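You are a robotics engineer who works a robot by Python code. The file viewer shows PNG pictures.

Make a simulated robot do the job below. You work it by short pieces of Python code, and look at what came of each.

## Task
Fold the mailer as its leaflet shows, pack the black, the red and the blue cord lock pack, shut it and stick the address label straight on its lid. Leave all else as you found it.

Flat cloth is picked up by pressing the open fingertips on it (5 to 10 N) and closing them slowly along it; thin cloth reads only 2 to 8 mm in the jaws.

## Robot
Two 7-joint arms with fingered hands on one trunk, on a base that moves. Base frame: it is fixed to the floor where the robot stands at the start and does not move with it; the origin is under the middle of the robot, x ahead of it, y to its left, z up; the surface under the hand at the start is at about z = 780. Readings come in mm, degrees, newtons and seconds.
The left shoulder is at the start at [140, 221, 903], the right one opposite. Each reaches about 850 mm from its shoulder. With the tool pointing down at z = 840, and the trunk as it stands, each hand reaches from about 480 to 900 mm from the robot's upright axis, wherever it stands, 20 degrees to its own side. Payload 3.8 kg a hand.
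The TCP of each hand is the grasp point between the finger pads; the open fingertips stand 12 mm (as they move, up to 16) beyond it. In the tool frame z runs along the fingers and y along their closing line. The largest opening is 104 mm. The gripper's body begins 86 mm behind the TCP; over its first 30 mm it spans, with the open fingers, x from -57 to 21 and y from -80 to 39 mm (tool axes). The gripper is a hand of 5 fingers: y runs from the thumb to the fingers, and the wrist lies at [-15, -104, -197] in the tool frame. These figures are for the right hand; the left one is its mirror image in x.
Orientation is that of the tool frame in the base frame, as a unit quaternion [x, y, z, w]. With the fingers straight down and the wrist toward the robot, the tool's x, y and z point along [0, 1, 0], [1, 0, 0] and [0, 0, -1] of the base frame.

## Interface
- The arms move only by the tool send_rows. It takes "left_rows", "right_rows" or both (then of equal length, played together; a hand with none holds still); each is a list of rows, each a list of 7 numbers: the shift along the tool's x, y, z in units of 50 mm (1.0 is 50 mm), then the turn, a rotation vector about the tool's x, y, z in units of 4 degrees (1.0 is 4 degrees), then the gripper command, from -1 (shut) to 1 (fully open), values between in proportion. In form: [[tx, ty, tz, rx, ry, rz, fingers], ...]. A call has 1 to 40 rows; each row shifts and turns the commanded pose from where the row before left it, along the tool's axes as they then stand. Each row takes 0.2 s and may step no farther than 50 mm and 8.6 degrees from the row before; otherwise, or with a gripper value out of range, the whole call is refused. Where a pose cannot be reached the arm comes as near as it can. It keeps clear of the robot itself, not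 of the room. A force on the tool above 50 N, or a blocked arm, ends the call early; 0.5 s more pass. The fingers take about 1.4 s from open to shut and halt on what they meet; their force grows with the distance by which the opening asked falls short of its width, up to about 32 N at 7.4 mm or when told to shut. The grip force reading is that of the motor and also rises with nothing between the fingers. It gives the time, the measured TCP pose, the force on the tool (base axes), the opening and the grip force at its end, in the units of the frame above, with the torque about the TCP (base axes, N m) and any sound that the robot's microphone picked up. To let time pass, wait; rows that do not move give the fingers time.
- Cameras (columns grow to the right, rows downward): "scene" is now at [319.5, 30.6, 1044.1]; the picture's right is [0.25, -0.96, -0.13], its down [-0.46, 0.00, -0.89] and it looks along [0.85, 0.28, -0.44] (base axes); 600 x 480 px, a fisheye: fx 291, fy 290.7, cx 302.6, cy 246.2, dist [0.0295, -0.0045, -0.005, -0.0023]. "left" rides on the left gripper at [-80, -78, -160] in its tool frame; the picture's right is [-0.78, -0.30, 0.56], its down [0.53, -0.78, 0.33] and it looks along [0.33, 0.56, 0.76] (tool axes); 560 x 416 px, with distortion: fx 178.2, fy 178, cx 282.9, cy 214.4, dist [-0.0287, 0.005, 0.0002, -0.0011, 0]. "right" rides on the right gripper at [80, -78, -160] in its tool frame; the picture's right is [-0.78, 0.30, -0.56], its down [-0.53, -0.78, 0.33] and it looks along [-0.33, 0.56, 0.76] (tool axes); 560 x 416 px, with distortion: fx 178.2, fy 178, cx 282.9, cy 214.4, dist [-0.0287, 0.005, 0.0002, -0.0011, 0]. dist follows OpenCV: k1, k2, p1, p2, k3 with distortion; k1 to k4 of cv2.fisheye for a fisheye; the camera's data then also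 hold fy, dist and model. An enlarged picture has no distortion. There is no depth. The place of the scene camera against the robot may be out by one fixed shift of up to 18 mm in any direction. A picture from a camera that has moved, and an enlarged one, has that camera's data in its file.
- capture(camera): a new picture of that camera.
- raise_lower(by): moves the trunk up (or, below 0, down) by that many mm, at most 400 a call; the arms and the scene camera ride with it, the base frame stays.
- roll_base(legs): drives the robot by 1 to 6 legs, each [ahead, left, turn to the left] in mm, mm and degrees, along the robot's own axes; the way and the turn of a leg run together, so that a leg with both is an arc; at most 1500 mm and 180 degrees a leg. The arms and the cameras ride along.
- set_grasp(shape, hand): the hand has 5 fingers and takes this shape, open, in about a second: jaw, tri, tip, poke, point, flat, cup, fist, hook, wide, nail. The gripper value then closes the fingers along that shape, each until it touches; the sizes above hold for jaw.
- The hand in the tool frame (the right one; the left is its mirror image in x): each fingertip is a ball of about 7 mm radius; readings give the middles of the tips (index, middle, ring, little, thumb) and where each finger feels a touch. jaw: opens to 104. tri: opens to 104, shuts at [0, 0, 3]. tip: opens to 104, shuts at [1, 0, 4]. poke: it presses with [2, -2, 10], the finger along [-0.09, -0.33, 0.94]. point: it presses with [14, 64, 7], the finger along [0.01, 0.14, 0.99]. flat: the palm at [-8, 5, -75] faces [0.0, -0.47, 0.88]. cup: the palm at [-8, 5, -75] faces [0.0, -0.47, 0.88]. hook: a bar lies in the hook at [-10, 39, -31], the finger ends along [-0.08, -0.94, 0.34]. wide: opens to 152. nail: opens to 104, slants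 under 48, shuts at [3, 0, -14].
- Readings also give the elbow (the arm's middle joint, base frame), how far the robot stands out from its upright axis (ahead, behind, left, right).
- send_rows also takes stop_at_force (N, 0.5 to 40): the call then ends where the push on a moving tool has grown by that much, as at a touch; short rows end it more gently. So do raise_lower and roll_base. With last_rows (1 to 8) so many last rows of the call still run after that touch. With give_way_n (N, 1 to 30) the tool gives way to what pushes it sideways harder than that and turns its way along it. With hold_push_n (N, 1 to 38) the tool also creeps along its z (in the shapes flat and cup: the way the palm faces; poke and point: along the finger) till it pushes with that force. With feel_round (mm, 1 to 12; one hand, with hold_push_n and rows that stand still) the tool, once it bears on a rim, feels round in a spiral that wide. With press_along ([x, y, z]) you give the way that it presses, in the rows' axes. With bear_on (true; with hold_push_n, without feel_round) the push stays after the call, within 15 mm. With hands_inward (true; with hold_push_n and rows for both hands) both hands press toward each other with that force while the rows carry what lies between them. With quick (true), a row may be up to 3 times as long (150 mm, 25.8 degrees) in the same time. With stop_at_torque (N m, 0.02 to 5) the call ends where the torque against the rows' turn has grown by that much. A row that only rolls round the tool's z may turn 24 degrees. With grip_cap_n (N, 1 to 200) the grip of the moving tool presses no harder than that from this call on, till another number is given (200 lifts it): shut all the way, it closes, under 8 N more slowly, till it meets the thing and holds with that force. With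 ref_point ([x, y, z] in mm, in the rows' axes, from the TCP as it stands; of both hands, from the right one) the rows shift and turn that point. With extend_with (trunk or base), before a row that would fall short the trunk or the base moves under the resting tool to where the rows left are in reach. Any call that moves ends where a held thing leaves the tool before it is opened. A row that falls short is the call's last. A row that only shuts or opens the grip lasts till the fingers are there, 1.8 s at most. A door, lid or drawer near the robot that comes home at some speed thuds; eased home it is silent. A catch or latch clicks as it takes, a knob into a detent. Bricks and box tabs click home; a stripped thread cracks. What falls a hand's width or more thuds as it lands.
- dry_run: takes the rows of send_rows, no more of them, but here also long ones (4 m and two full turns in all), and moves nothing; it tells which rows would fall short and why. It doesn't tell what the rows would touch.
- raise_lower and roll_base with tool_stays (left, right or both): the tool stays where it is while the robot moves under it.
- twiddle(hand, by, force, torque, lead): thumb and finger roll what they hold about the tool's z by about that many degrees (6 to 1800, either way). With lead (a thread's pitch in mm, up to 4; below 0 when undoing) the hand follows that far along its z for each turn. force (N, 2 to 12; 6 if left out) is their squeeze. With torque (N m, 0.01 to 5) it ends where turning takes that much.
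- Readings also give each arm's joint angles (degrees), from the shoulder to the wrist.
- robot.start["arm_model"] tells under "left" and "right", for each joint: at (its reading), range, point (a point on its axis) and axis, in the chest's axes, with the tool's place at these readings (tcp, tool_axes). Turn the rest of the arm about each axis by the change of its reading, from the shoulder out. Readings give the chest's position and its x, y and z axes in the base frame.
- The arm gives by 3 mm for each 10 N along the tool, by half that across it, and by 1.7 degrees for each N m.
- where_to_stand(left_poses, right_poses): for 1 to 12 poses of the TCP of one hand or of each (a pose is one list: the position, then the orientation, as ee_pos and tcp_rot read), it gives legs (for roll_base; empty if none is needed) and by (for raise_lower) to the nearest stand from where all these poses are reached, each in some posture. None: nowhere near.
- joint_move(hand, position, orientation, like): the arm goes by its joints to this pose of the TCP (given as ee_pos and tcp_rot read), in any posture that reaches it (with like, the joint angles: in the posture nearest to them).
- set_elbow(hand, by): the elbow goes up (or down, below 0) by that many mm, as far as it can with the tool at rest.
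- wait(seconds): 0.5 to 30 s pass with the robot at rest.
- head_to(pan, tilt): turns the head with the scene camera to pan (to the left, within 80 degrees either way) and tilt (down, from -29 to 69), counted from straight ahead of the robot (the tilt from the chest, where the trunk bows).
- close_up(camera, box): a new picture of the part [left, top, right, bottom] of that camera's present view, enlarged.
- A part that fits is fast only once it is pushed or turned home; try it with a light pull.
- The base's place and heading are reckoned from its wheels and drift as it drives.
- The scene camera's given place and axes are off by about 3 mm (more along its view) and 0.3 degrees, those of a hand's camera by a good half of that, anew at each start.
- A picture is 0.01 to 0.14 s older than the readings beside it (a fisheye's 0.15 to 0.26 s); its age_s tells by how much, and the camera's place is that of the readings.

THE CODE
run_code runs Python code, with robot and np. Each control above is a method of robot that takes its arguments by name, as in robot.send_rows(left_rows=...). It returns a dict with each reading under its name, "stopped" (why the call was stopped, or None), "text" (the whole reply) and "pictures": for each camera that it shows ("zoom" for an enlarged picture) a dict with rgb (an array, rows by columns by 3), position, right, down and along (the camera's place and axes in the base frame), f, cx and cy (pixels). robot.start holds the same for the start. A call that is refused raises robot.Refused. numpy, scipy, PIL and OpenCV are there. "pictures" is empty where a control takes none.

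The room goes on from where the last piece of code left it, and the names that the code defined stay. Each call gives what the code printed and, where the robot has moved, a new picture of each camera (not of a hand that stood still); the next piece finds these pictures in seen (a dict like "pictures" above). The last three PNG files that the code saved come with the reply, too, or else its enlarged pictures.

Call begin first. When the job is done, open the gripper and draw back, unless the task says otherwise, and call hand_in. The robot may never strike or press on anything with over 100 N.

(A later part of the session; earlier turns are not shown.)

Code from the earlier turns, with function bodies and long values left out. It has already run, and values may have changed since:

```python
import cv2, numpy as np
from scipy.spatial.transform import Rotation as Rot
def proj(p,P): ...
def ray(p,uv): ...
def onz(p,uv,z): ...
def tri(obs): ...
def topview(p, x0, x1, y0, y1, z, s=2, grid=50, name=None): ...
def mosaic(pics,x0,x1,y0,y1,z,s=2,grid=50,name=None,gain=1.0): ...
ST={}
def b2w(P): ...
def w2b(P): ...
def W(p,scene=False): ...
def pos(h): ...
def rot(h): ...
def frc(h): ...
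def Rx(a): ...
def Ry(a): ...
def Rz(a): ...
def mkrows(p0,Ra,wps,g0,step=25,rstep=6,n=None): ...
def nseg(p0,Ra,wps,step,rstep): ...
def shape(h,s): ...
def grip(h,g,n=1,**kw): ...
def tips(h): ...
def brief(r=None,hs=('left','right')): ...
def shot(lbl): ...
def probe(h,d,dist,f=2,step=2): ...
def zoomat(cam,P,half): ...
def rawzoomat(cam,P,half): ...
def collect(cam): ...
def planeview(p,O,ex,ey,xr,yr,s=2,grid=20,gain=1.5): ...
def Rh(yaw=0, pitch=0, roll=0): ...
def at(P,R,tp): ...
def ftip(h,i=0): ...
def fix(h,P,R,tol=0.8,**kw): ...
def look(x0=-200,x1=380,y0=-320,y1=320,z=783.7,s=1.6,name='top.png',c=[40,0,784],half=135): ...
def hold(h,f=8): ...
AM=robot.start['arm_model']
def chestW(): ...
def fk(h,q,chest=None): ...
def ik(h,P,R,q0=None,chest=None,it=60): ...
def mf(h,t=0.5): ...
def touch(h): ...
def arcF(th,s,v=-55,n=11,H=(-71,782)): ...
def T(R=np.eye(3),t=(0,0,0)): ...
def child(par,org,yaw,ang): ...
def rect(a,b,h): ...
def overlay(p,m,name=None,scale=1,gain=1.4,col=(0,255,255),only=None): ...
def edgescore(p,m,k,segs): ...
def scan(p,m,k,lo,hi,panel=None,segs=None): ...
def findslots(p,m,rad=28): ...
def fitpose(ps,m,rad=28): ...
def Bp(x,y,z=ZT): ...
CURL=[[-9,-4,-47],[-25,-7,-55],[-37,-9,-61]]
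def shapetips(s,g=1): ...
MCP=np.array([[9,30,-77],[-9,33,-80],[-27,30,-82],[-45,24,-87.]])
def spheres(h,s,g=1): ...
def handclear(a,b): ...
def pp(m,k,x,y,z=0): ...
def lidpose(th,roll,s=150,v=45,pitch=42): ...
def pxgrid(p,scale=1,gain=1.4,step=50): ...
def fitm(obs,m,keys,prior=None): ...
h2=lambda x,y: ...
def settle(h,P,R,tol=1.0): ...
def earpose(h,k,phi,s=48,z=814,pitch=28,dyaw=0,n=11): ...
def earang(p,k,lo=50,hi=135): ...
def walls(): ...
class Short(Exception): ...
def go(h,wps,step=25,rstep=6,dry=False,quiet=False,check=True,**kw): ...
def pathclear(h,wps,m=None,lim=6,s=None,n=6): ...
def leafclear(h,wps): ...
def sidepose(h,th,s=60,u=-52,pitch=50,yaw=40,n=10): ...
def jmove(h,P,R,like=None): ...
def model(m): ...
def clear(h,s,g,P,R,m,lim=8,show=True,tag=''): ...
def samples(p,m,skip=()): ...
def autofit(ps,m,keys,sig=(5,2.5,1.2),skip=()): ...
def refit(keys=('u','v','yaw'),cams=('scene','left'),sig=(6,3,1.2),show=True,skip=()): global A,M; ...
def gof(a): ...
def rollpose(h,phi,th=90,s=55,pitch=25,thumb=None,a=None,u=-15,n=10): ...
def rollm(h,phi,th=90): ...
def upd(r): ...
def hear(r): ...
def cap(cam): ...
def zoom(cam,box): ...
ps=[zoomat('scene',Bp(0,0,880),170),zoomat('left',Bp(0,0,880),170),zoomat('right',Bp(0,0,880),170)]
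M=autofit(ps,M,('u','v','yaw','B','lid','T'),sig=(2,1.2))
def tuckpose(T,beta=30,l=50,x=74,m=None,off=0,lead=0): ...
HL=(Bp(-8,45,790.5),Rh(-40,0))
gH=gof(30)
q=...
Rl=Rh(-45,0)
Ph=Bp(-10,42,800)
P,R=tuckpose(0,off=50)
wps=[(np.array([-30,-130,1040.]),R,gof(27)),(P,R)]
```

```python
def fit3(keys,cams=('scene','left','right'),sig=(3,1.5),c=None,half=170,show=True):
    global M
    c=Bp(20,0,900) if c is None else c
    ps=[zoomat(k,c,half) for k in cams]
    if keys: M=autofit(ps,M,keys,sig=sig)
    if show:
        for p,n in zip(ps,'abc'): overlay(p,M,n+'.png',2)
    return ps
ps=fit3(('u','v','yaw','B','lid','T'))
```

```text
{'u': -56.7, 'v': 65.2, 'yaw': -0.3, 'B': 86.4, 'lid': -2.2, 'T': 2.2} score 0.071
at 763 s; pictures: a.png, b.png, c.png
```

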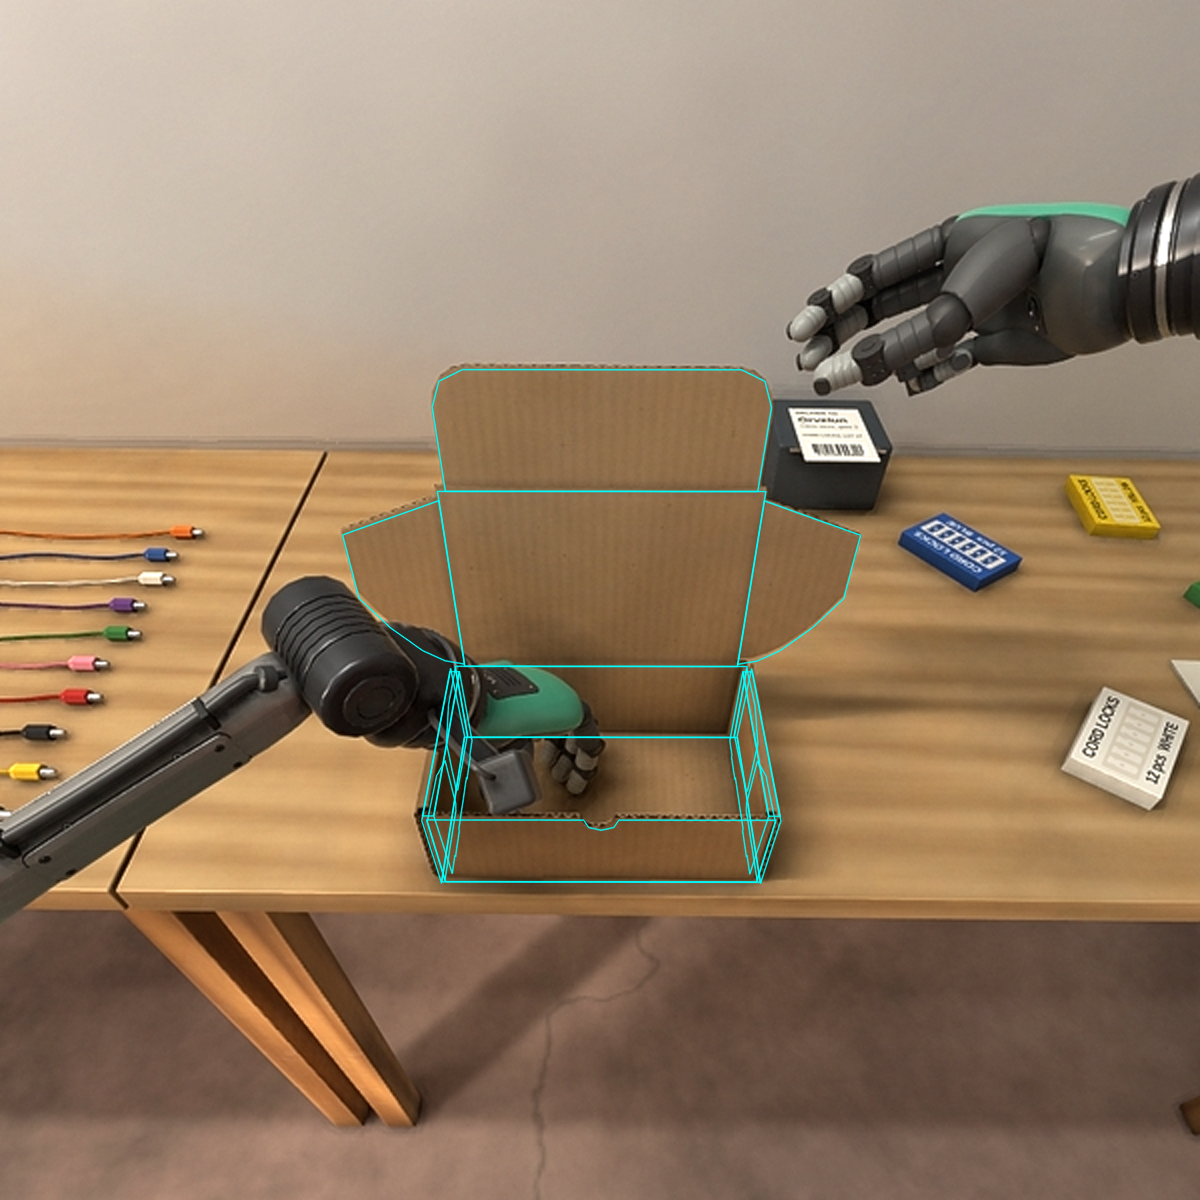

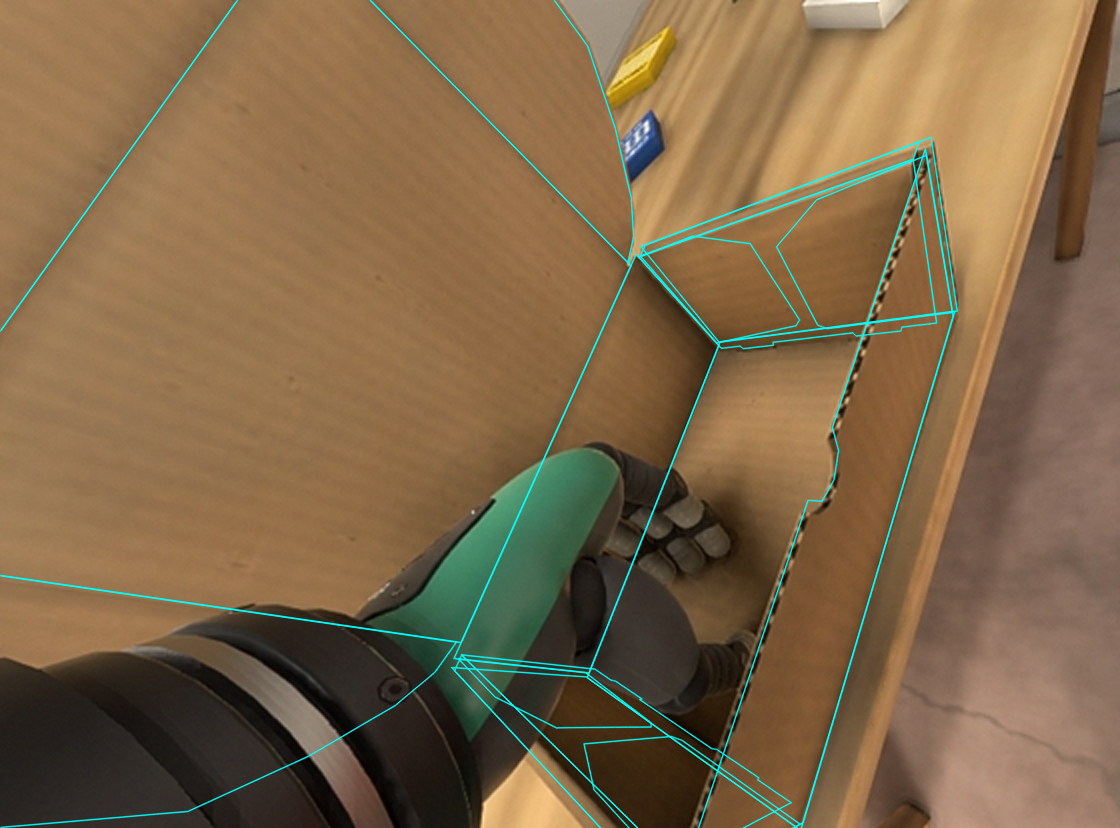

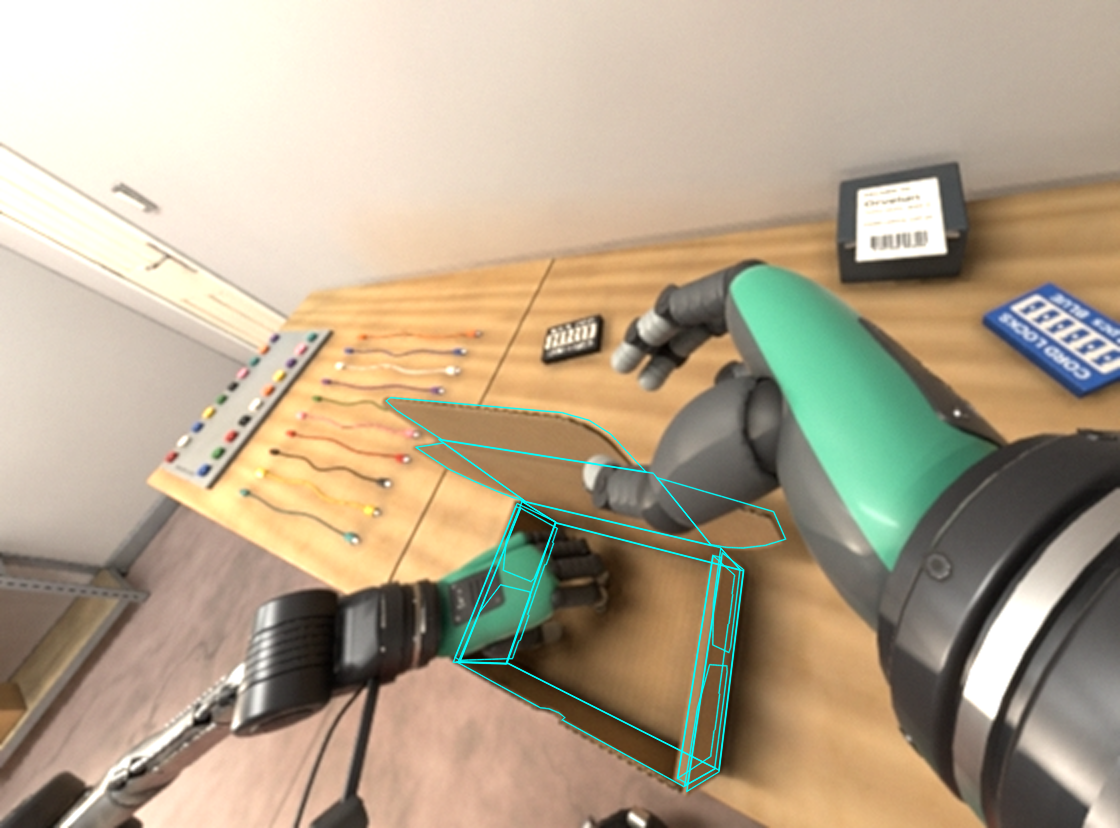

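```python
M.update(u=-55.5,v=65.8,B=86,lid=-0.5,T=0)
P,R=tuckpose(0,l=51)
r=go('right',[(P,R)],step=12)
r=grip('right',-1,6,grip_cap_n=20)
print(tips('right')[[0,1,4]])
wps=[tuckpose(t,l=51,lead=min(t,5)) for t in range(5,51,5)]
r=go('right',wps,step=6,rstep=4)
M['T']=50
ps=fit3(('lid','T'),sig=(6,3,1.5))
```

```text
right pos [  31.8   -11.76 1042.2 ] F [ 0.32 -0.32  0.3 ] w 39.8 gf 0.0 tri
   left_still pressing with : 15
   left_touch : [[-10.4, 29.7, 11.0], [6.7, 28.3, 10.6], None, None, [-4.0, -29.2, 11.7]]
   right joints allow a turn about the tool's z of : [120.0, -110.0]
   err [-0.6  -0.5   0.76] 0.1 deg
[[  36.64   -4.15 1047.61]
 [  35.46  -13.2  1030.58]
 [  24.64  -10.03 1042.03]]
right pos [ -13.39  -10.75 1034.9 ] F [-1.71 -0.38 14.4 ] w 1.8 gf 20.2 tri
   left_still pressing with : 15
   left_touch : [[-9.4, 30.9, 11.4], [6.7, 27.4, 11.7], None, None, [-4.2, -28.3, 10.9]]
   right_touch : [[3.9, 5.7, 2.9], [-8.8, -1.0, 2.8], None, None, [-0.2, -0.7, 1.7]]
   right joints allow a turn about the tool's z of : [160.0, -300.0]
   err [-4.22  0.29  9.  ] 1.1 deg
{'lid': 9.6, 'T': 52.3} score 0.078
at 771 s; pictures: scene, right, a.png, b.png, c.png
```

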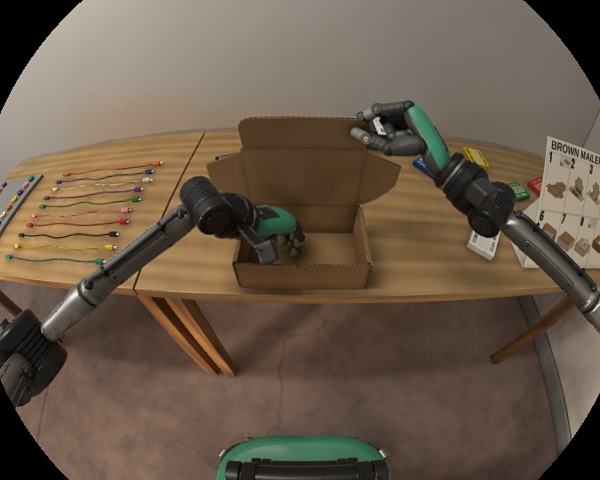

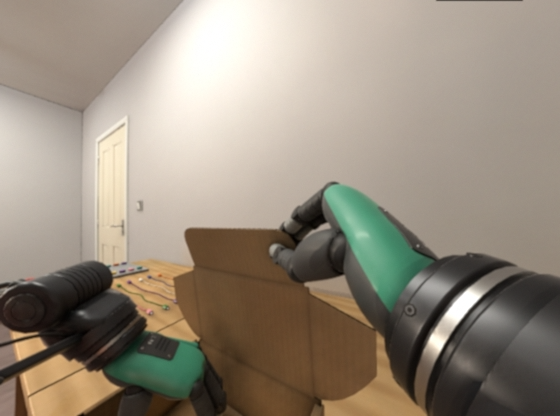

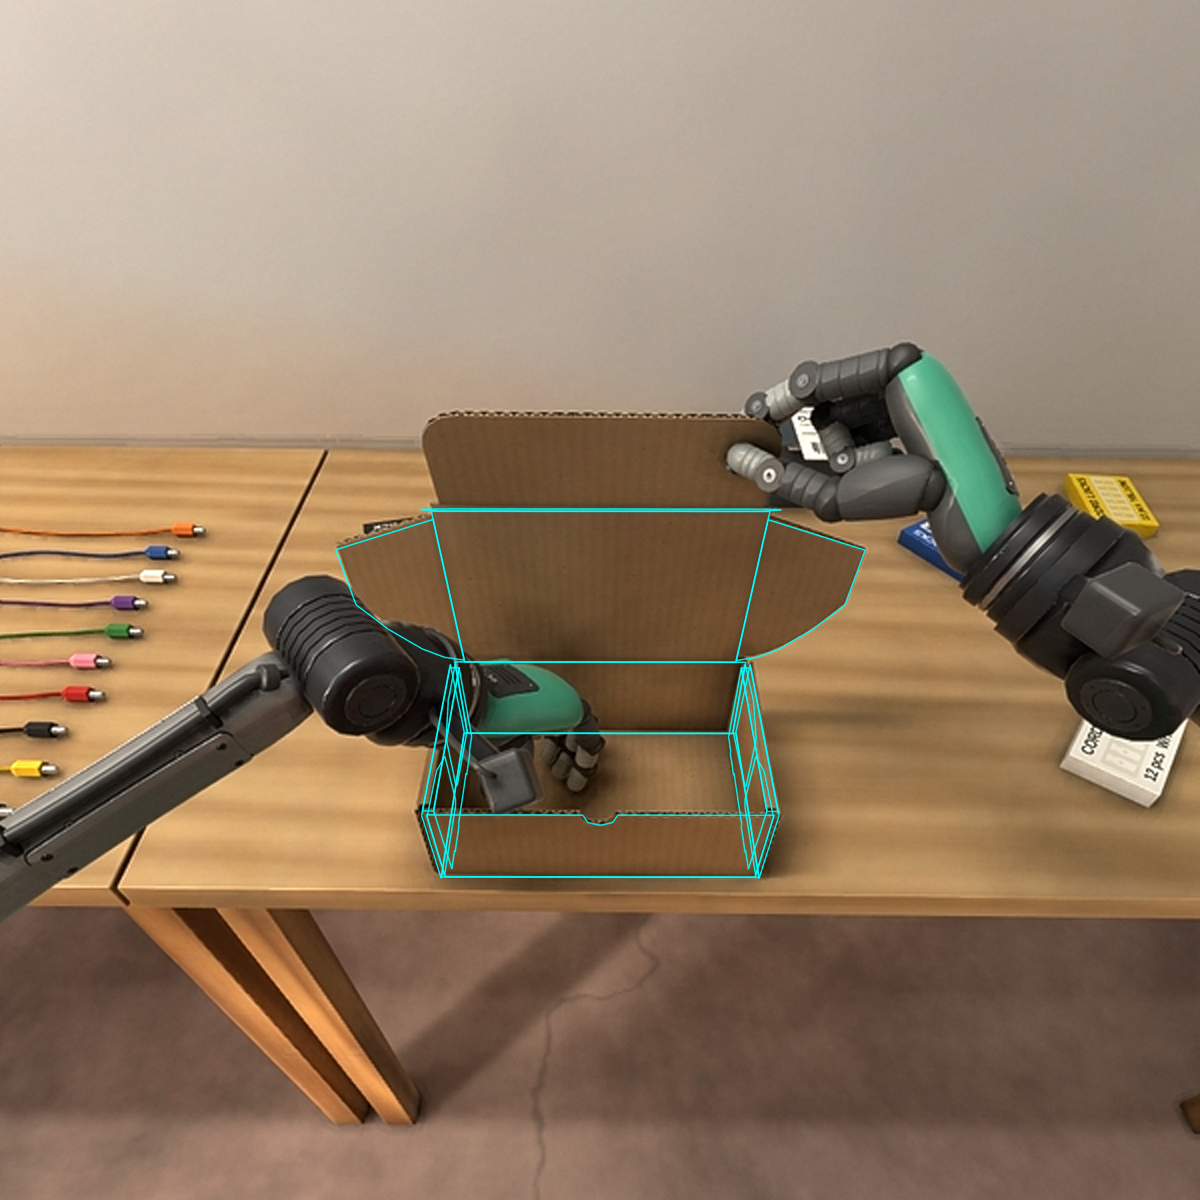

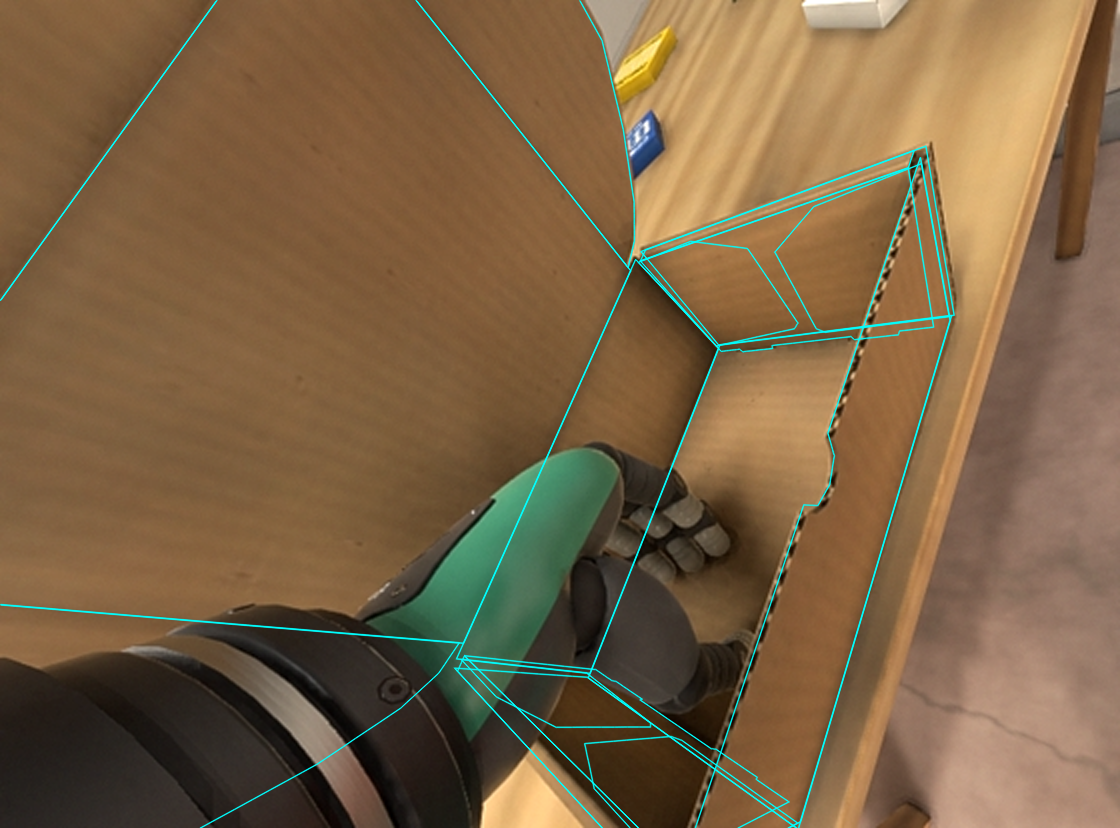

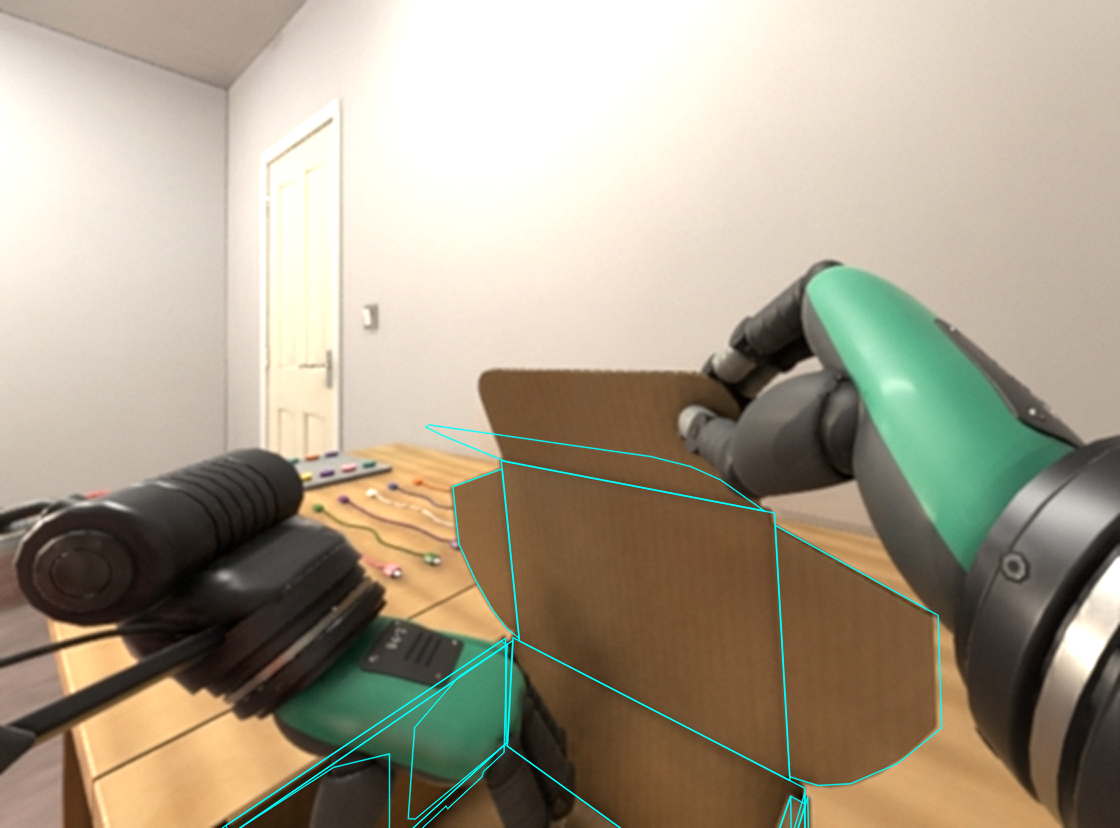

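```python
M['T']=18
M=autofit(ps,M,('lid','T'),sig=(6,3,1.5))
for p,n in zip(ps,'abc'): overlay(p,M,n+'.png',2)
Fi=np.linalg.inv(model(M)[0]['T']); print(tips('right')@Fi[:3,:3].T+Fi[:3,3])
print(mf('right',1))
```

```text
{'lid': 9.6, 'T': 12.0} score 0.102
[[ 71.56  55.32  -2.45]
 [ 78.92  42.09  -5.16]
 [144.86  55.09  13.86]
 [156.45  49.11  10.27]
 [ 74.5   47.54   9.09]]
[-1.94 -0.88 12.9 ]
at 772 s; pictures: scene, right, a.png, b.png, c.png
```

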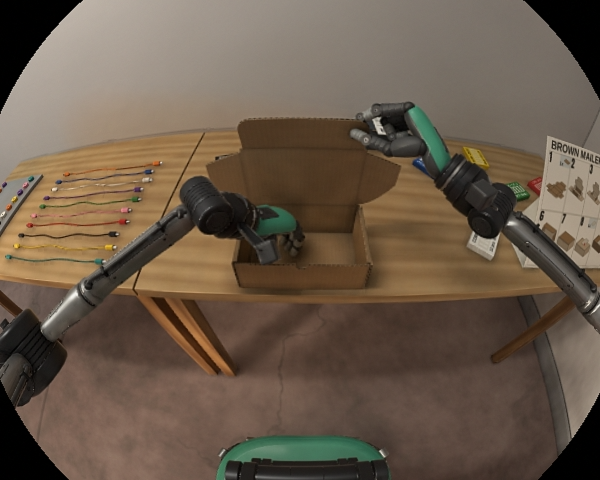

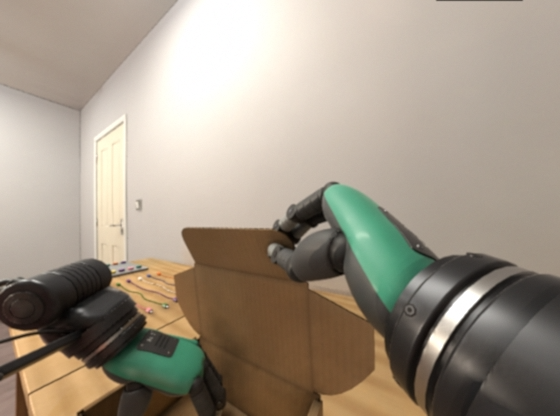

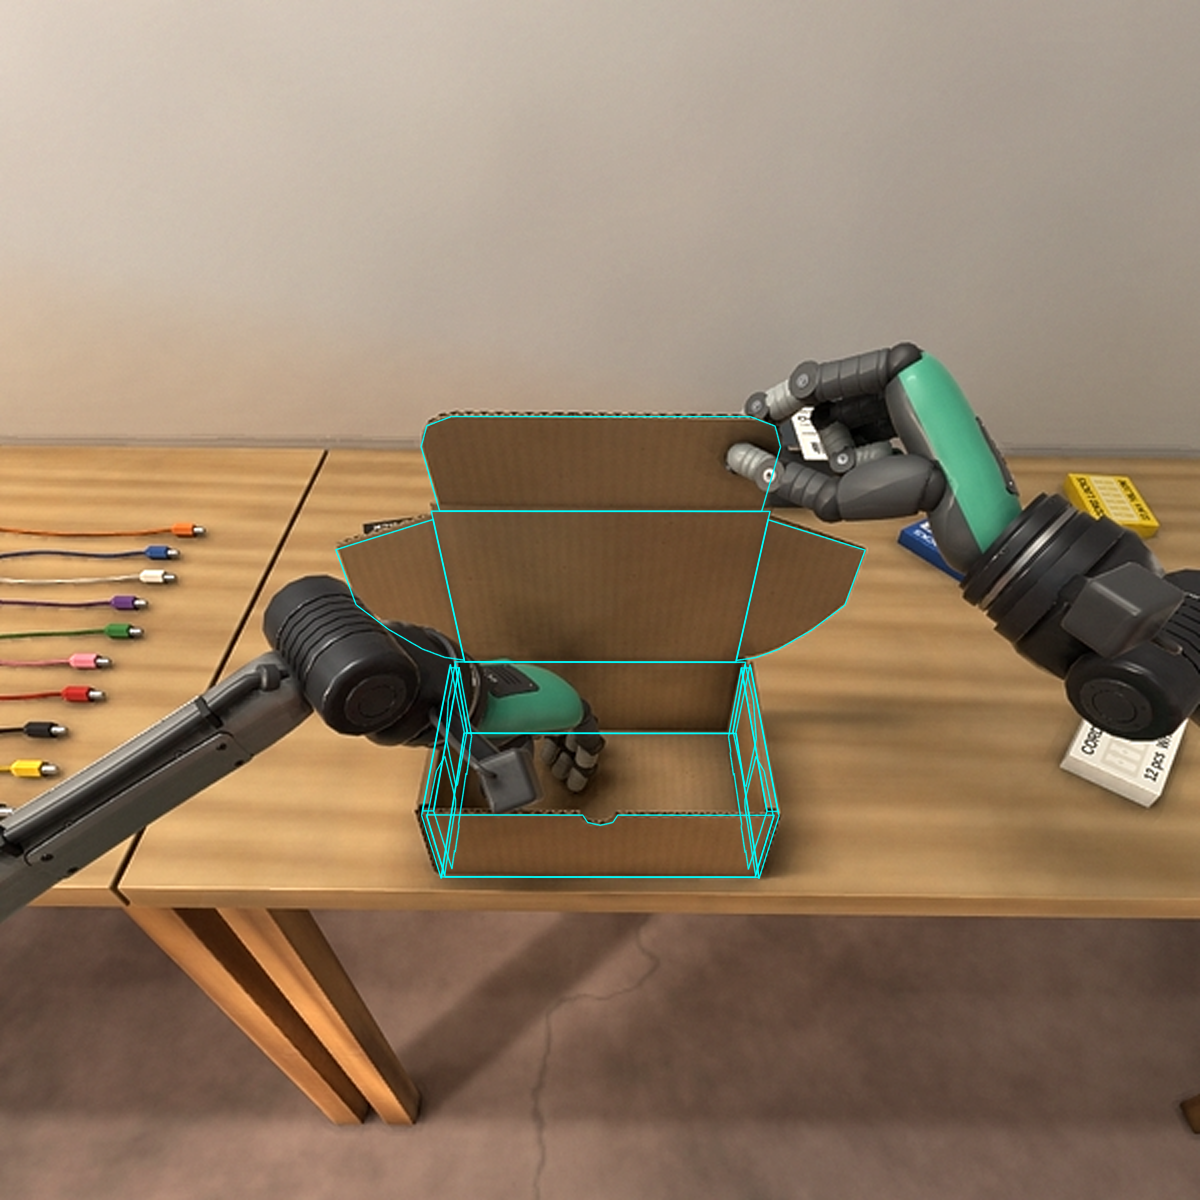

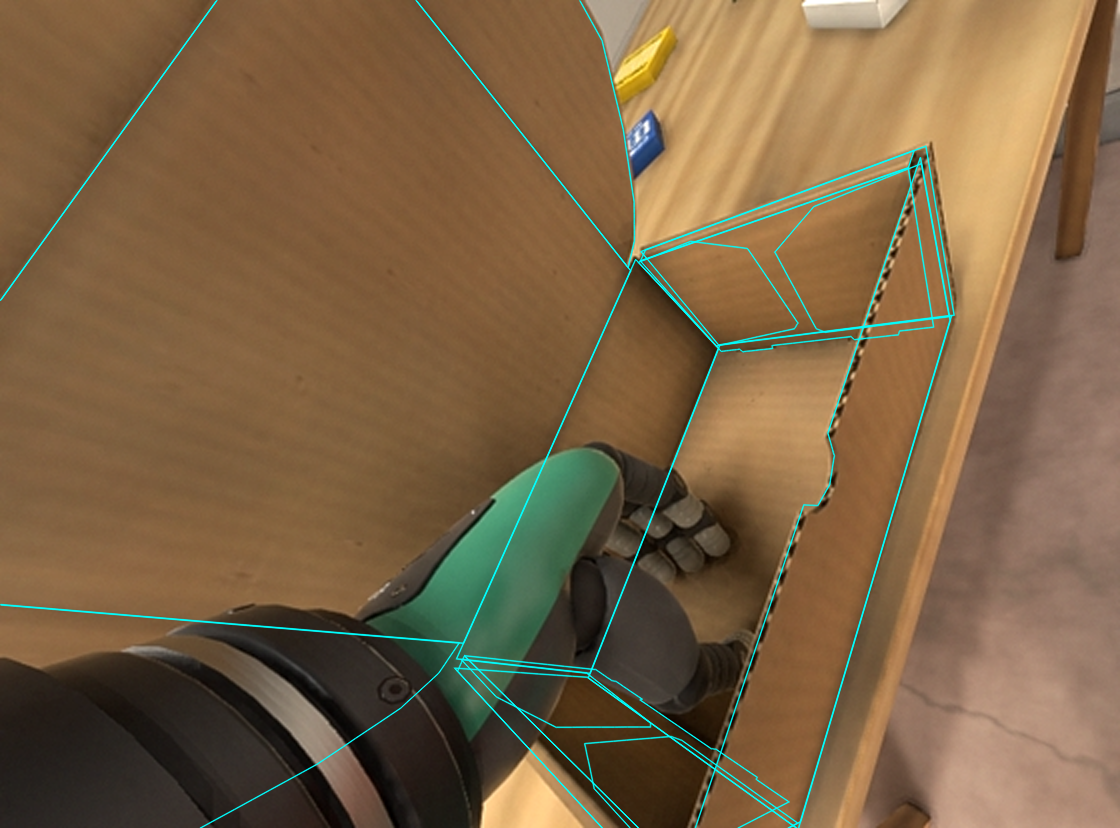

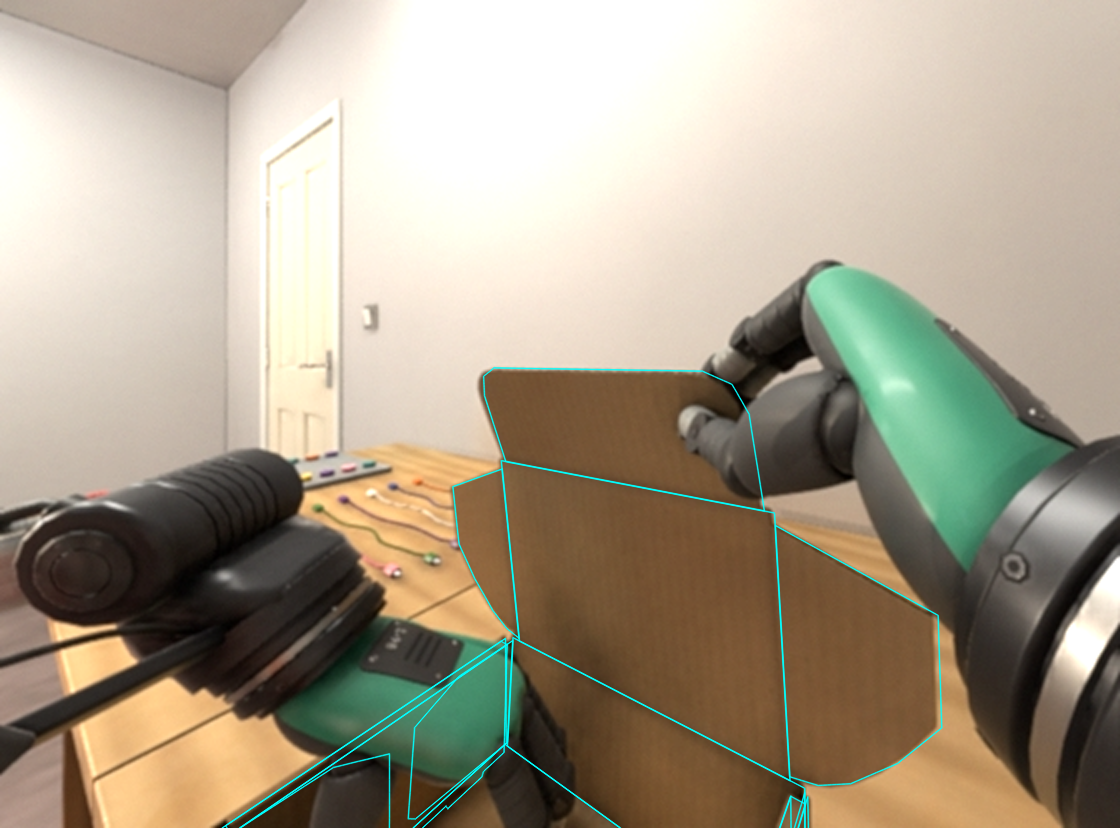

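```python
for i in range(3):
    r=go('right',[(pos('right')+[0,0,-4],None)],step=2,quiet=True); print(pos('right'),mf('right',0.5),ST['right_opening'] if 'right_opening' in ST else '')
    if frc('right')[2]>22: break
M['T']=35; M['lid']=5
ps=fit3(('lid','T'),sig=(10,6,3,1.5))
Fi=np.linalg.inv(model(M)[0]['T']); print(tips('right')@Fi[:3,:3].T+Fi[:3,3])
```

```text
[ -13.9   -11.95 1027.4 ] [-1.63 -1.91  8.84] 
[ -11.69   -9.73 1022.3 ] [-1.38  1.23  7.6 ] 
[ -13.02   -9.29 1018.2 ] [-0.77  1.69  6.48] 
{'lid': -2.5, 'T': 64.7} score 0.084
[[ 67.07  58.02  -3.96]
 [ 74.28  43.49  -3.85]
 [142.11  64.51   3.95]
 [153.74  57.7    5.13]
 [ 73.24  49.04   9.06]]
at 777 s; pictures: scene, right, a.png, b.png, c.png
```

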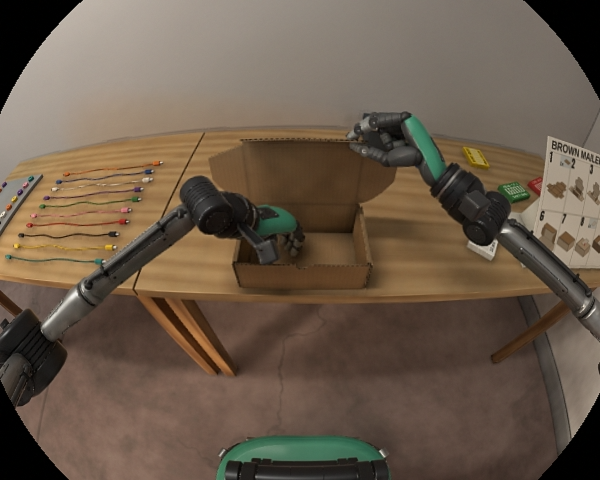

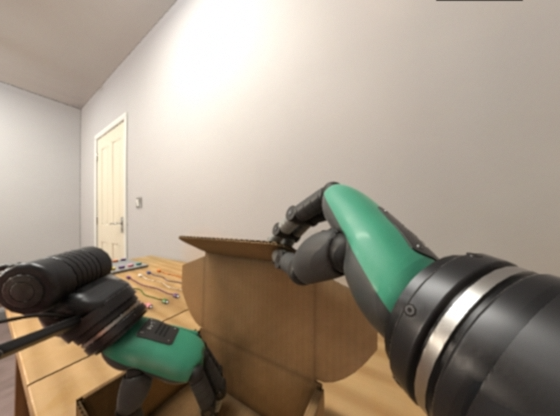

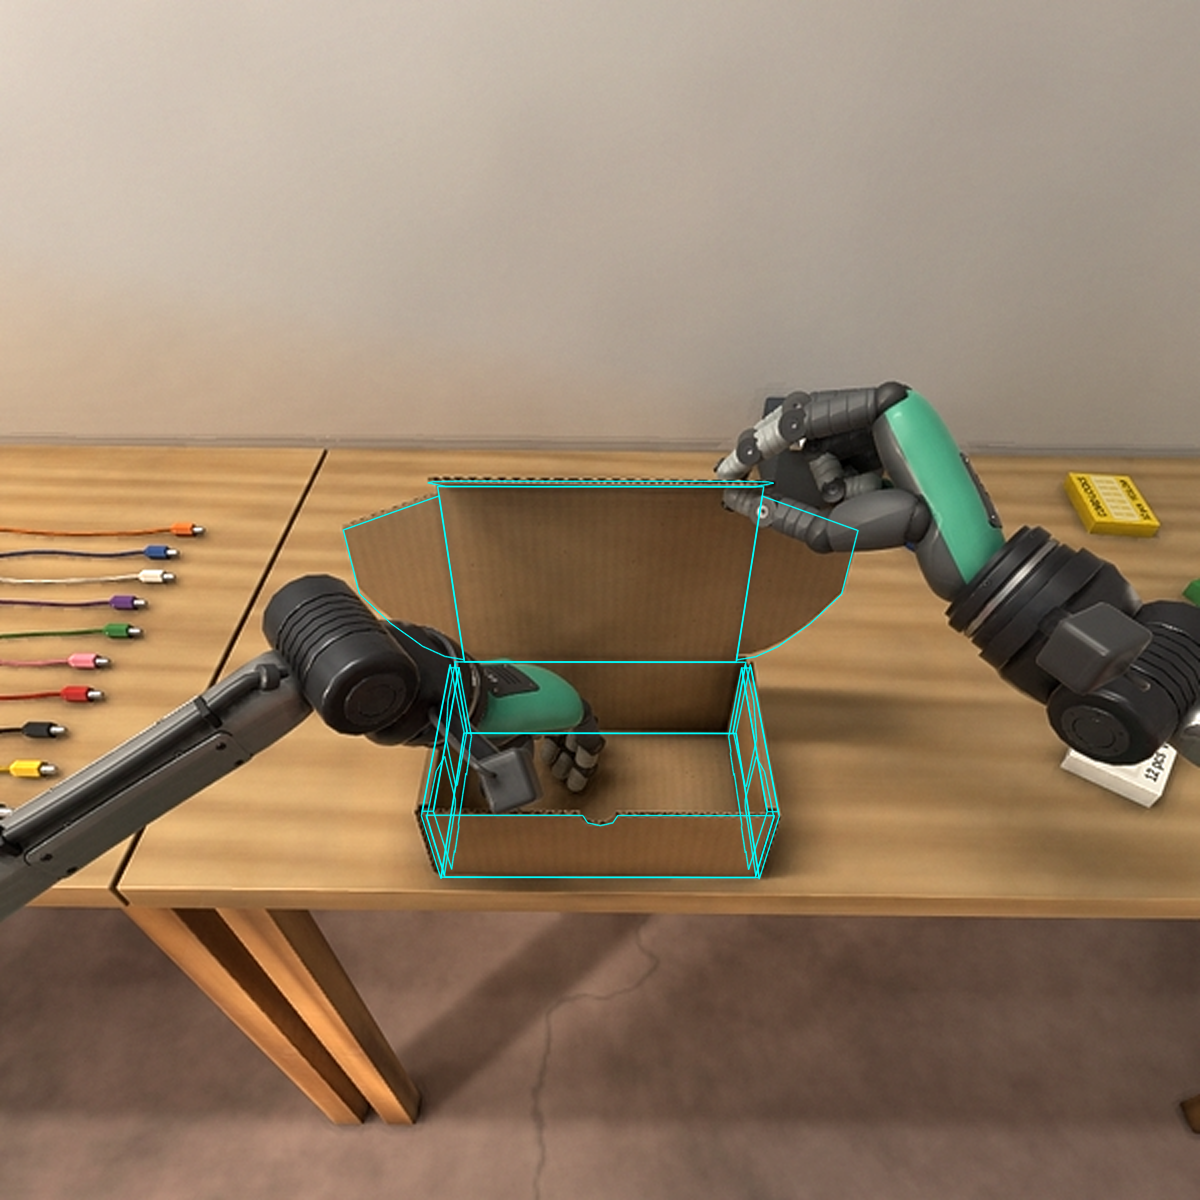

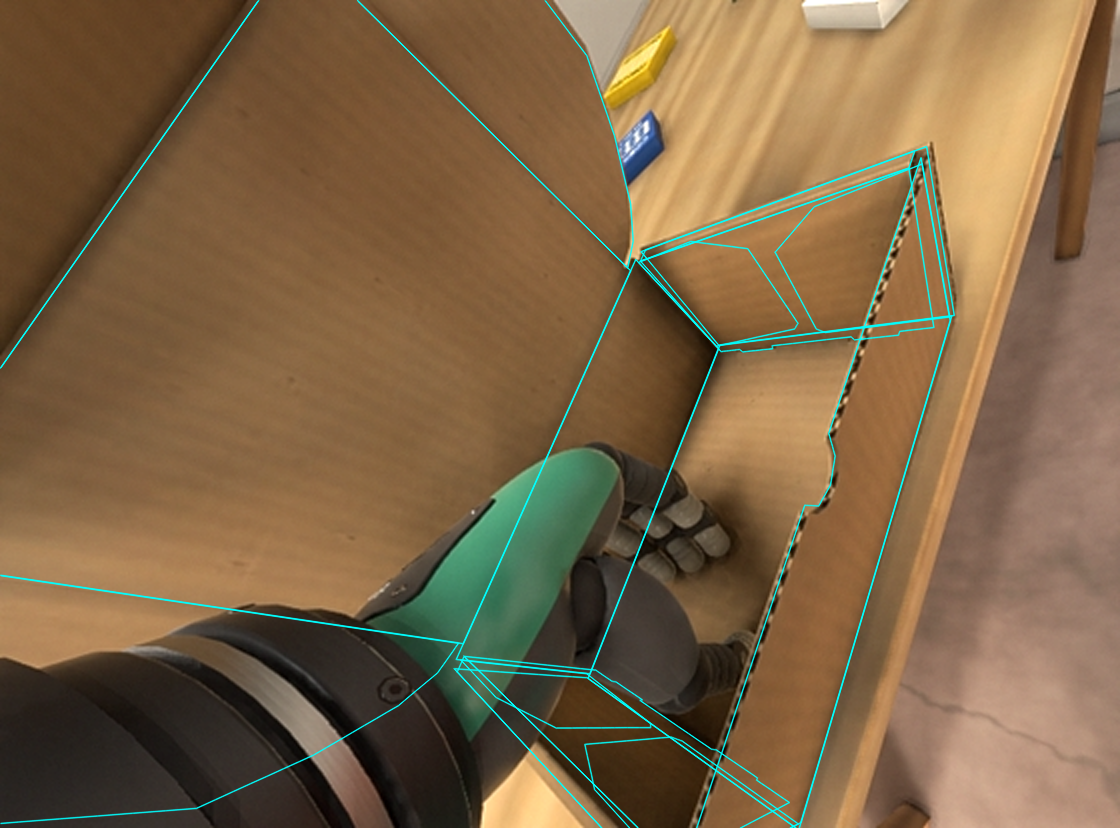

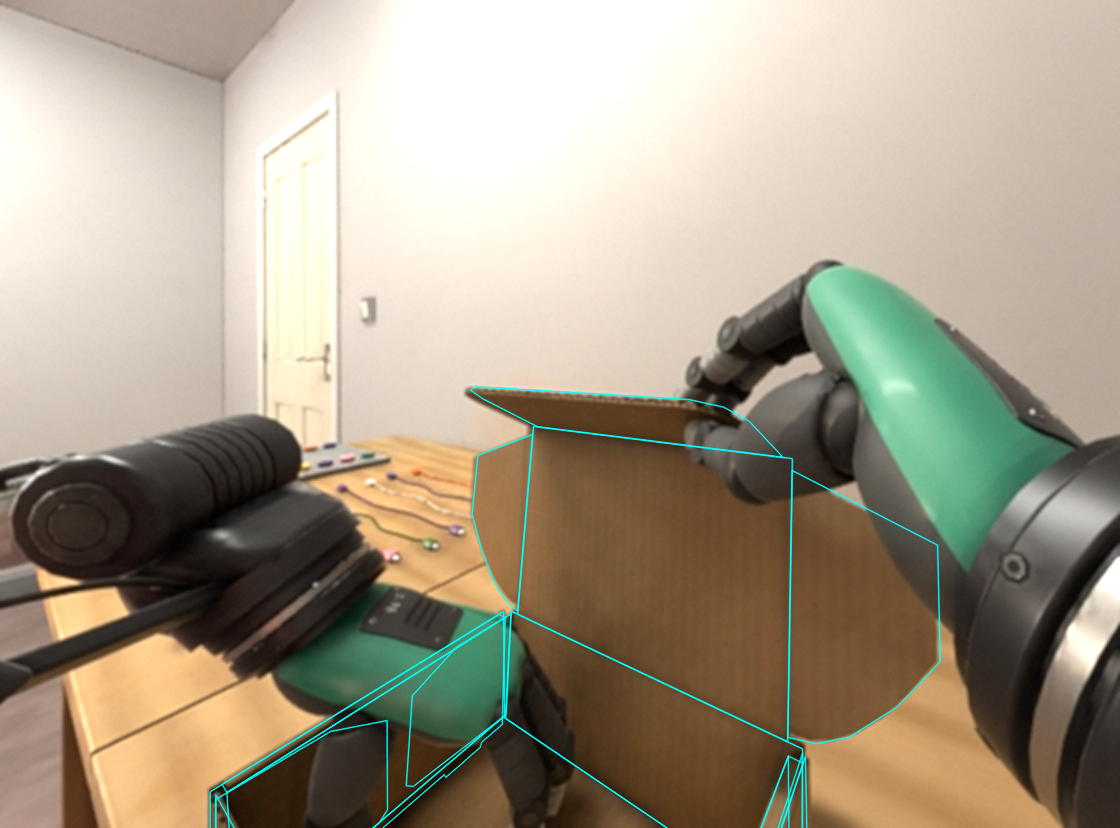

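```python
def arc(h,O,ax,angs,P0=None,R0_=None):
    P0=pos(h) if P0 is None else P0; R0_=rot(h) if R0_ is None else R0_; out=[]
    for a in angs:
        Q=Rot.from_rotvec(np.array(ax)*np.radians(a)).as_matrix(); out.append((O+Q@(P0-O),Q@R0_))
    return out
F=model(M)[0]['T']; O=F[:3,3].copy(); ax=F[:3,0].copy()
wps=arc('right',O,ax,np.arange(5,41,5)-1)
print(wps[-1][0],leafclear('right',wps))
r=go('right',wps,step=6,rstep=5)
M['T']=103
ps=fit3(('lid','T'),sig=(6,3,1.5),show=False)
F=model(M)[0]['T']; O=F[:3,3].copy()
r=go('right',arc('right',O,ax,[-6,-12,-18,-22]),step=6,rstep=6)
r=grip('right',gof(22),5)
M['T']=80
ps=fit3(('lid','T'),sig=(6,3,1.5))
```

```text
leaflet clearance [242, 238, 233, 229, 223, 218, 214, 209] elbow [-388. -345.  935.]
[-19.55  -8.02 982.11] None
right pos [-20.16 -10.18 982.4 ] F [-0.66  1.17  6.  ] w 0.0 gf 19.7 tri
   left_still pressing with : 15
   left_touch : [[-9.2, 30.1, 12.4], [7.3, 28.1, 10.9], None, None, [-3.3, -27.7, 10.7]]
   right_touch : [[8.4, -1.3, 2.5], [-10.2, 2.1, 4.1], None, None, [-1.7, -2.4, 1.5]]
   right joints allow a turn about the tool's z of : [60.0, -230.0]
   err [-0.61 -2.16  0.29] 0.5 deg
{'lid': -2.9, 'T': 104.5} score 0.093
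right pos [ -15.92   -8.85 1002.5 ] F [-0.47  0.79  3.7 ] w 0.0 gf 19.7 tri
   left_still pressing with : 15
   left_touch : [[-9.2, 30.3, 11.9], [6.9, 28.1, 12.0], None, None, [-4.2, -29.2, 11.7]]
   right_touch : [[7.5, -1.5, 3.2], [-7.6, 1.0, 5.4], None, None, [-0.4, -3.2, 3.0]]
   right joints allow a turn about the tool's z of : [90.0, -270.0]
   err [ 2.61  1.34 -0.59] 0.4 deg
{'lid': -2.3, 'T': 65.8} score 0.090
at 782 s; pictures: scene, right, a.png, b.png, c.png
```

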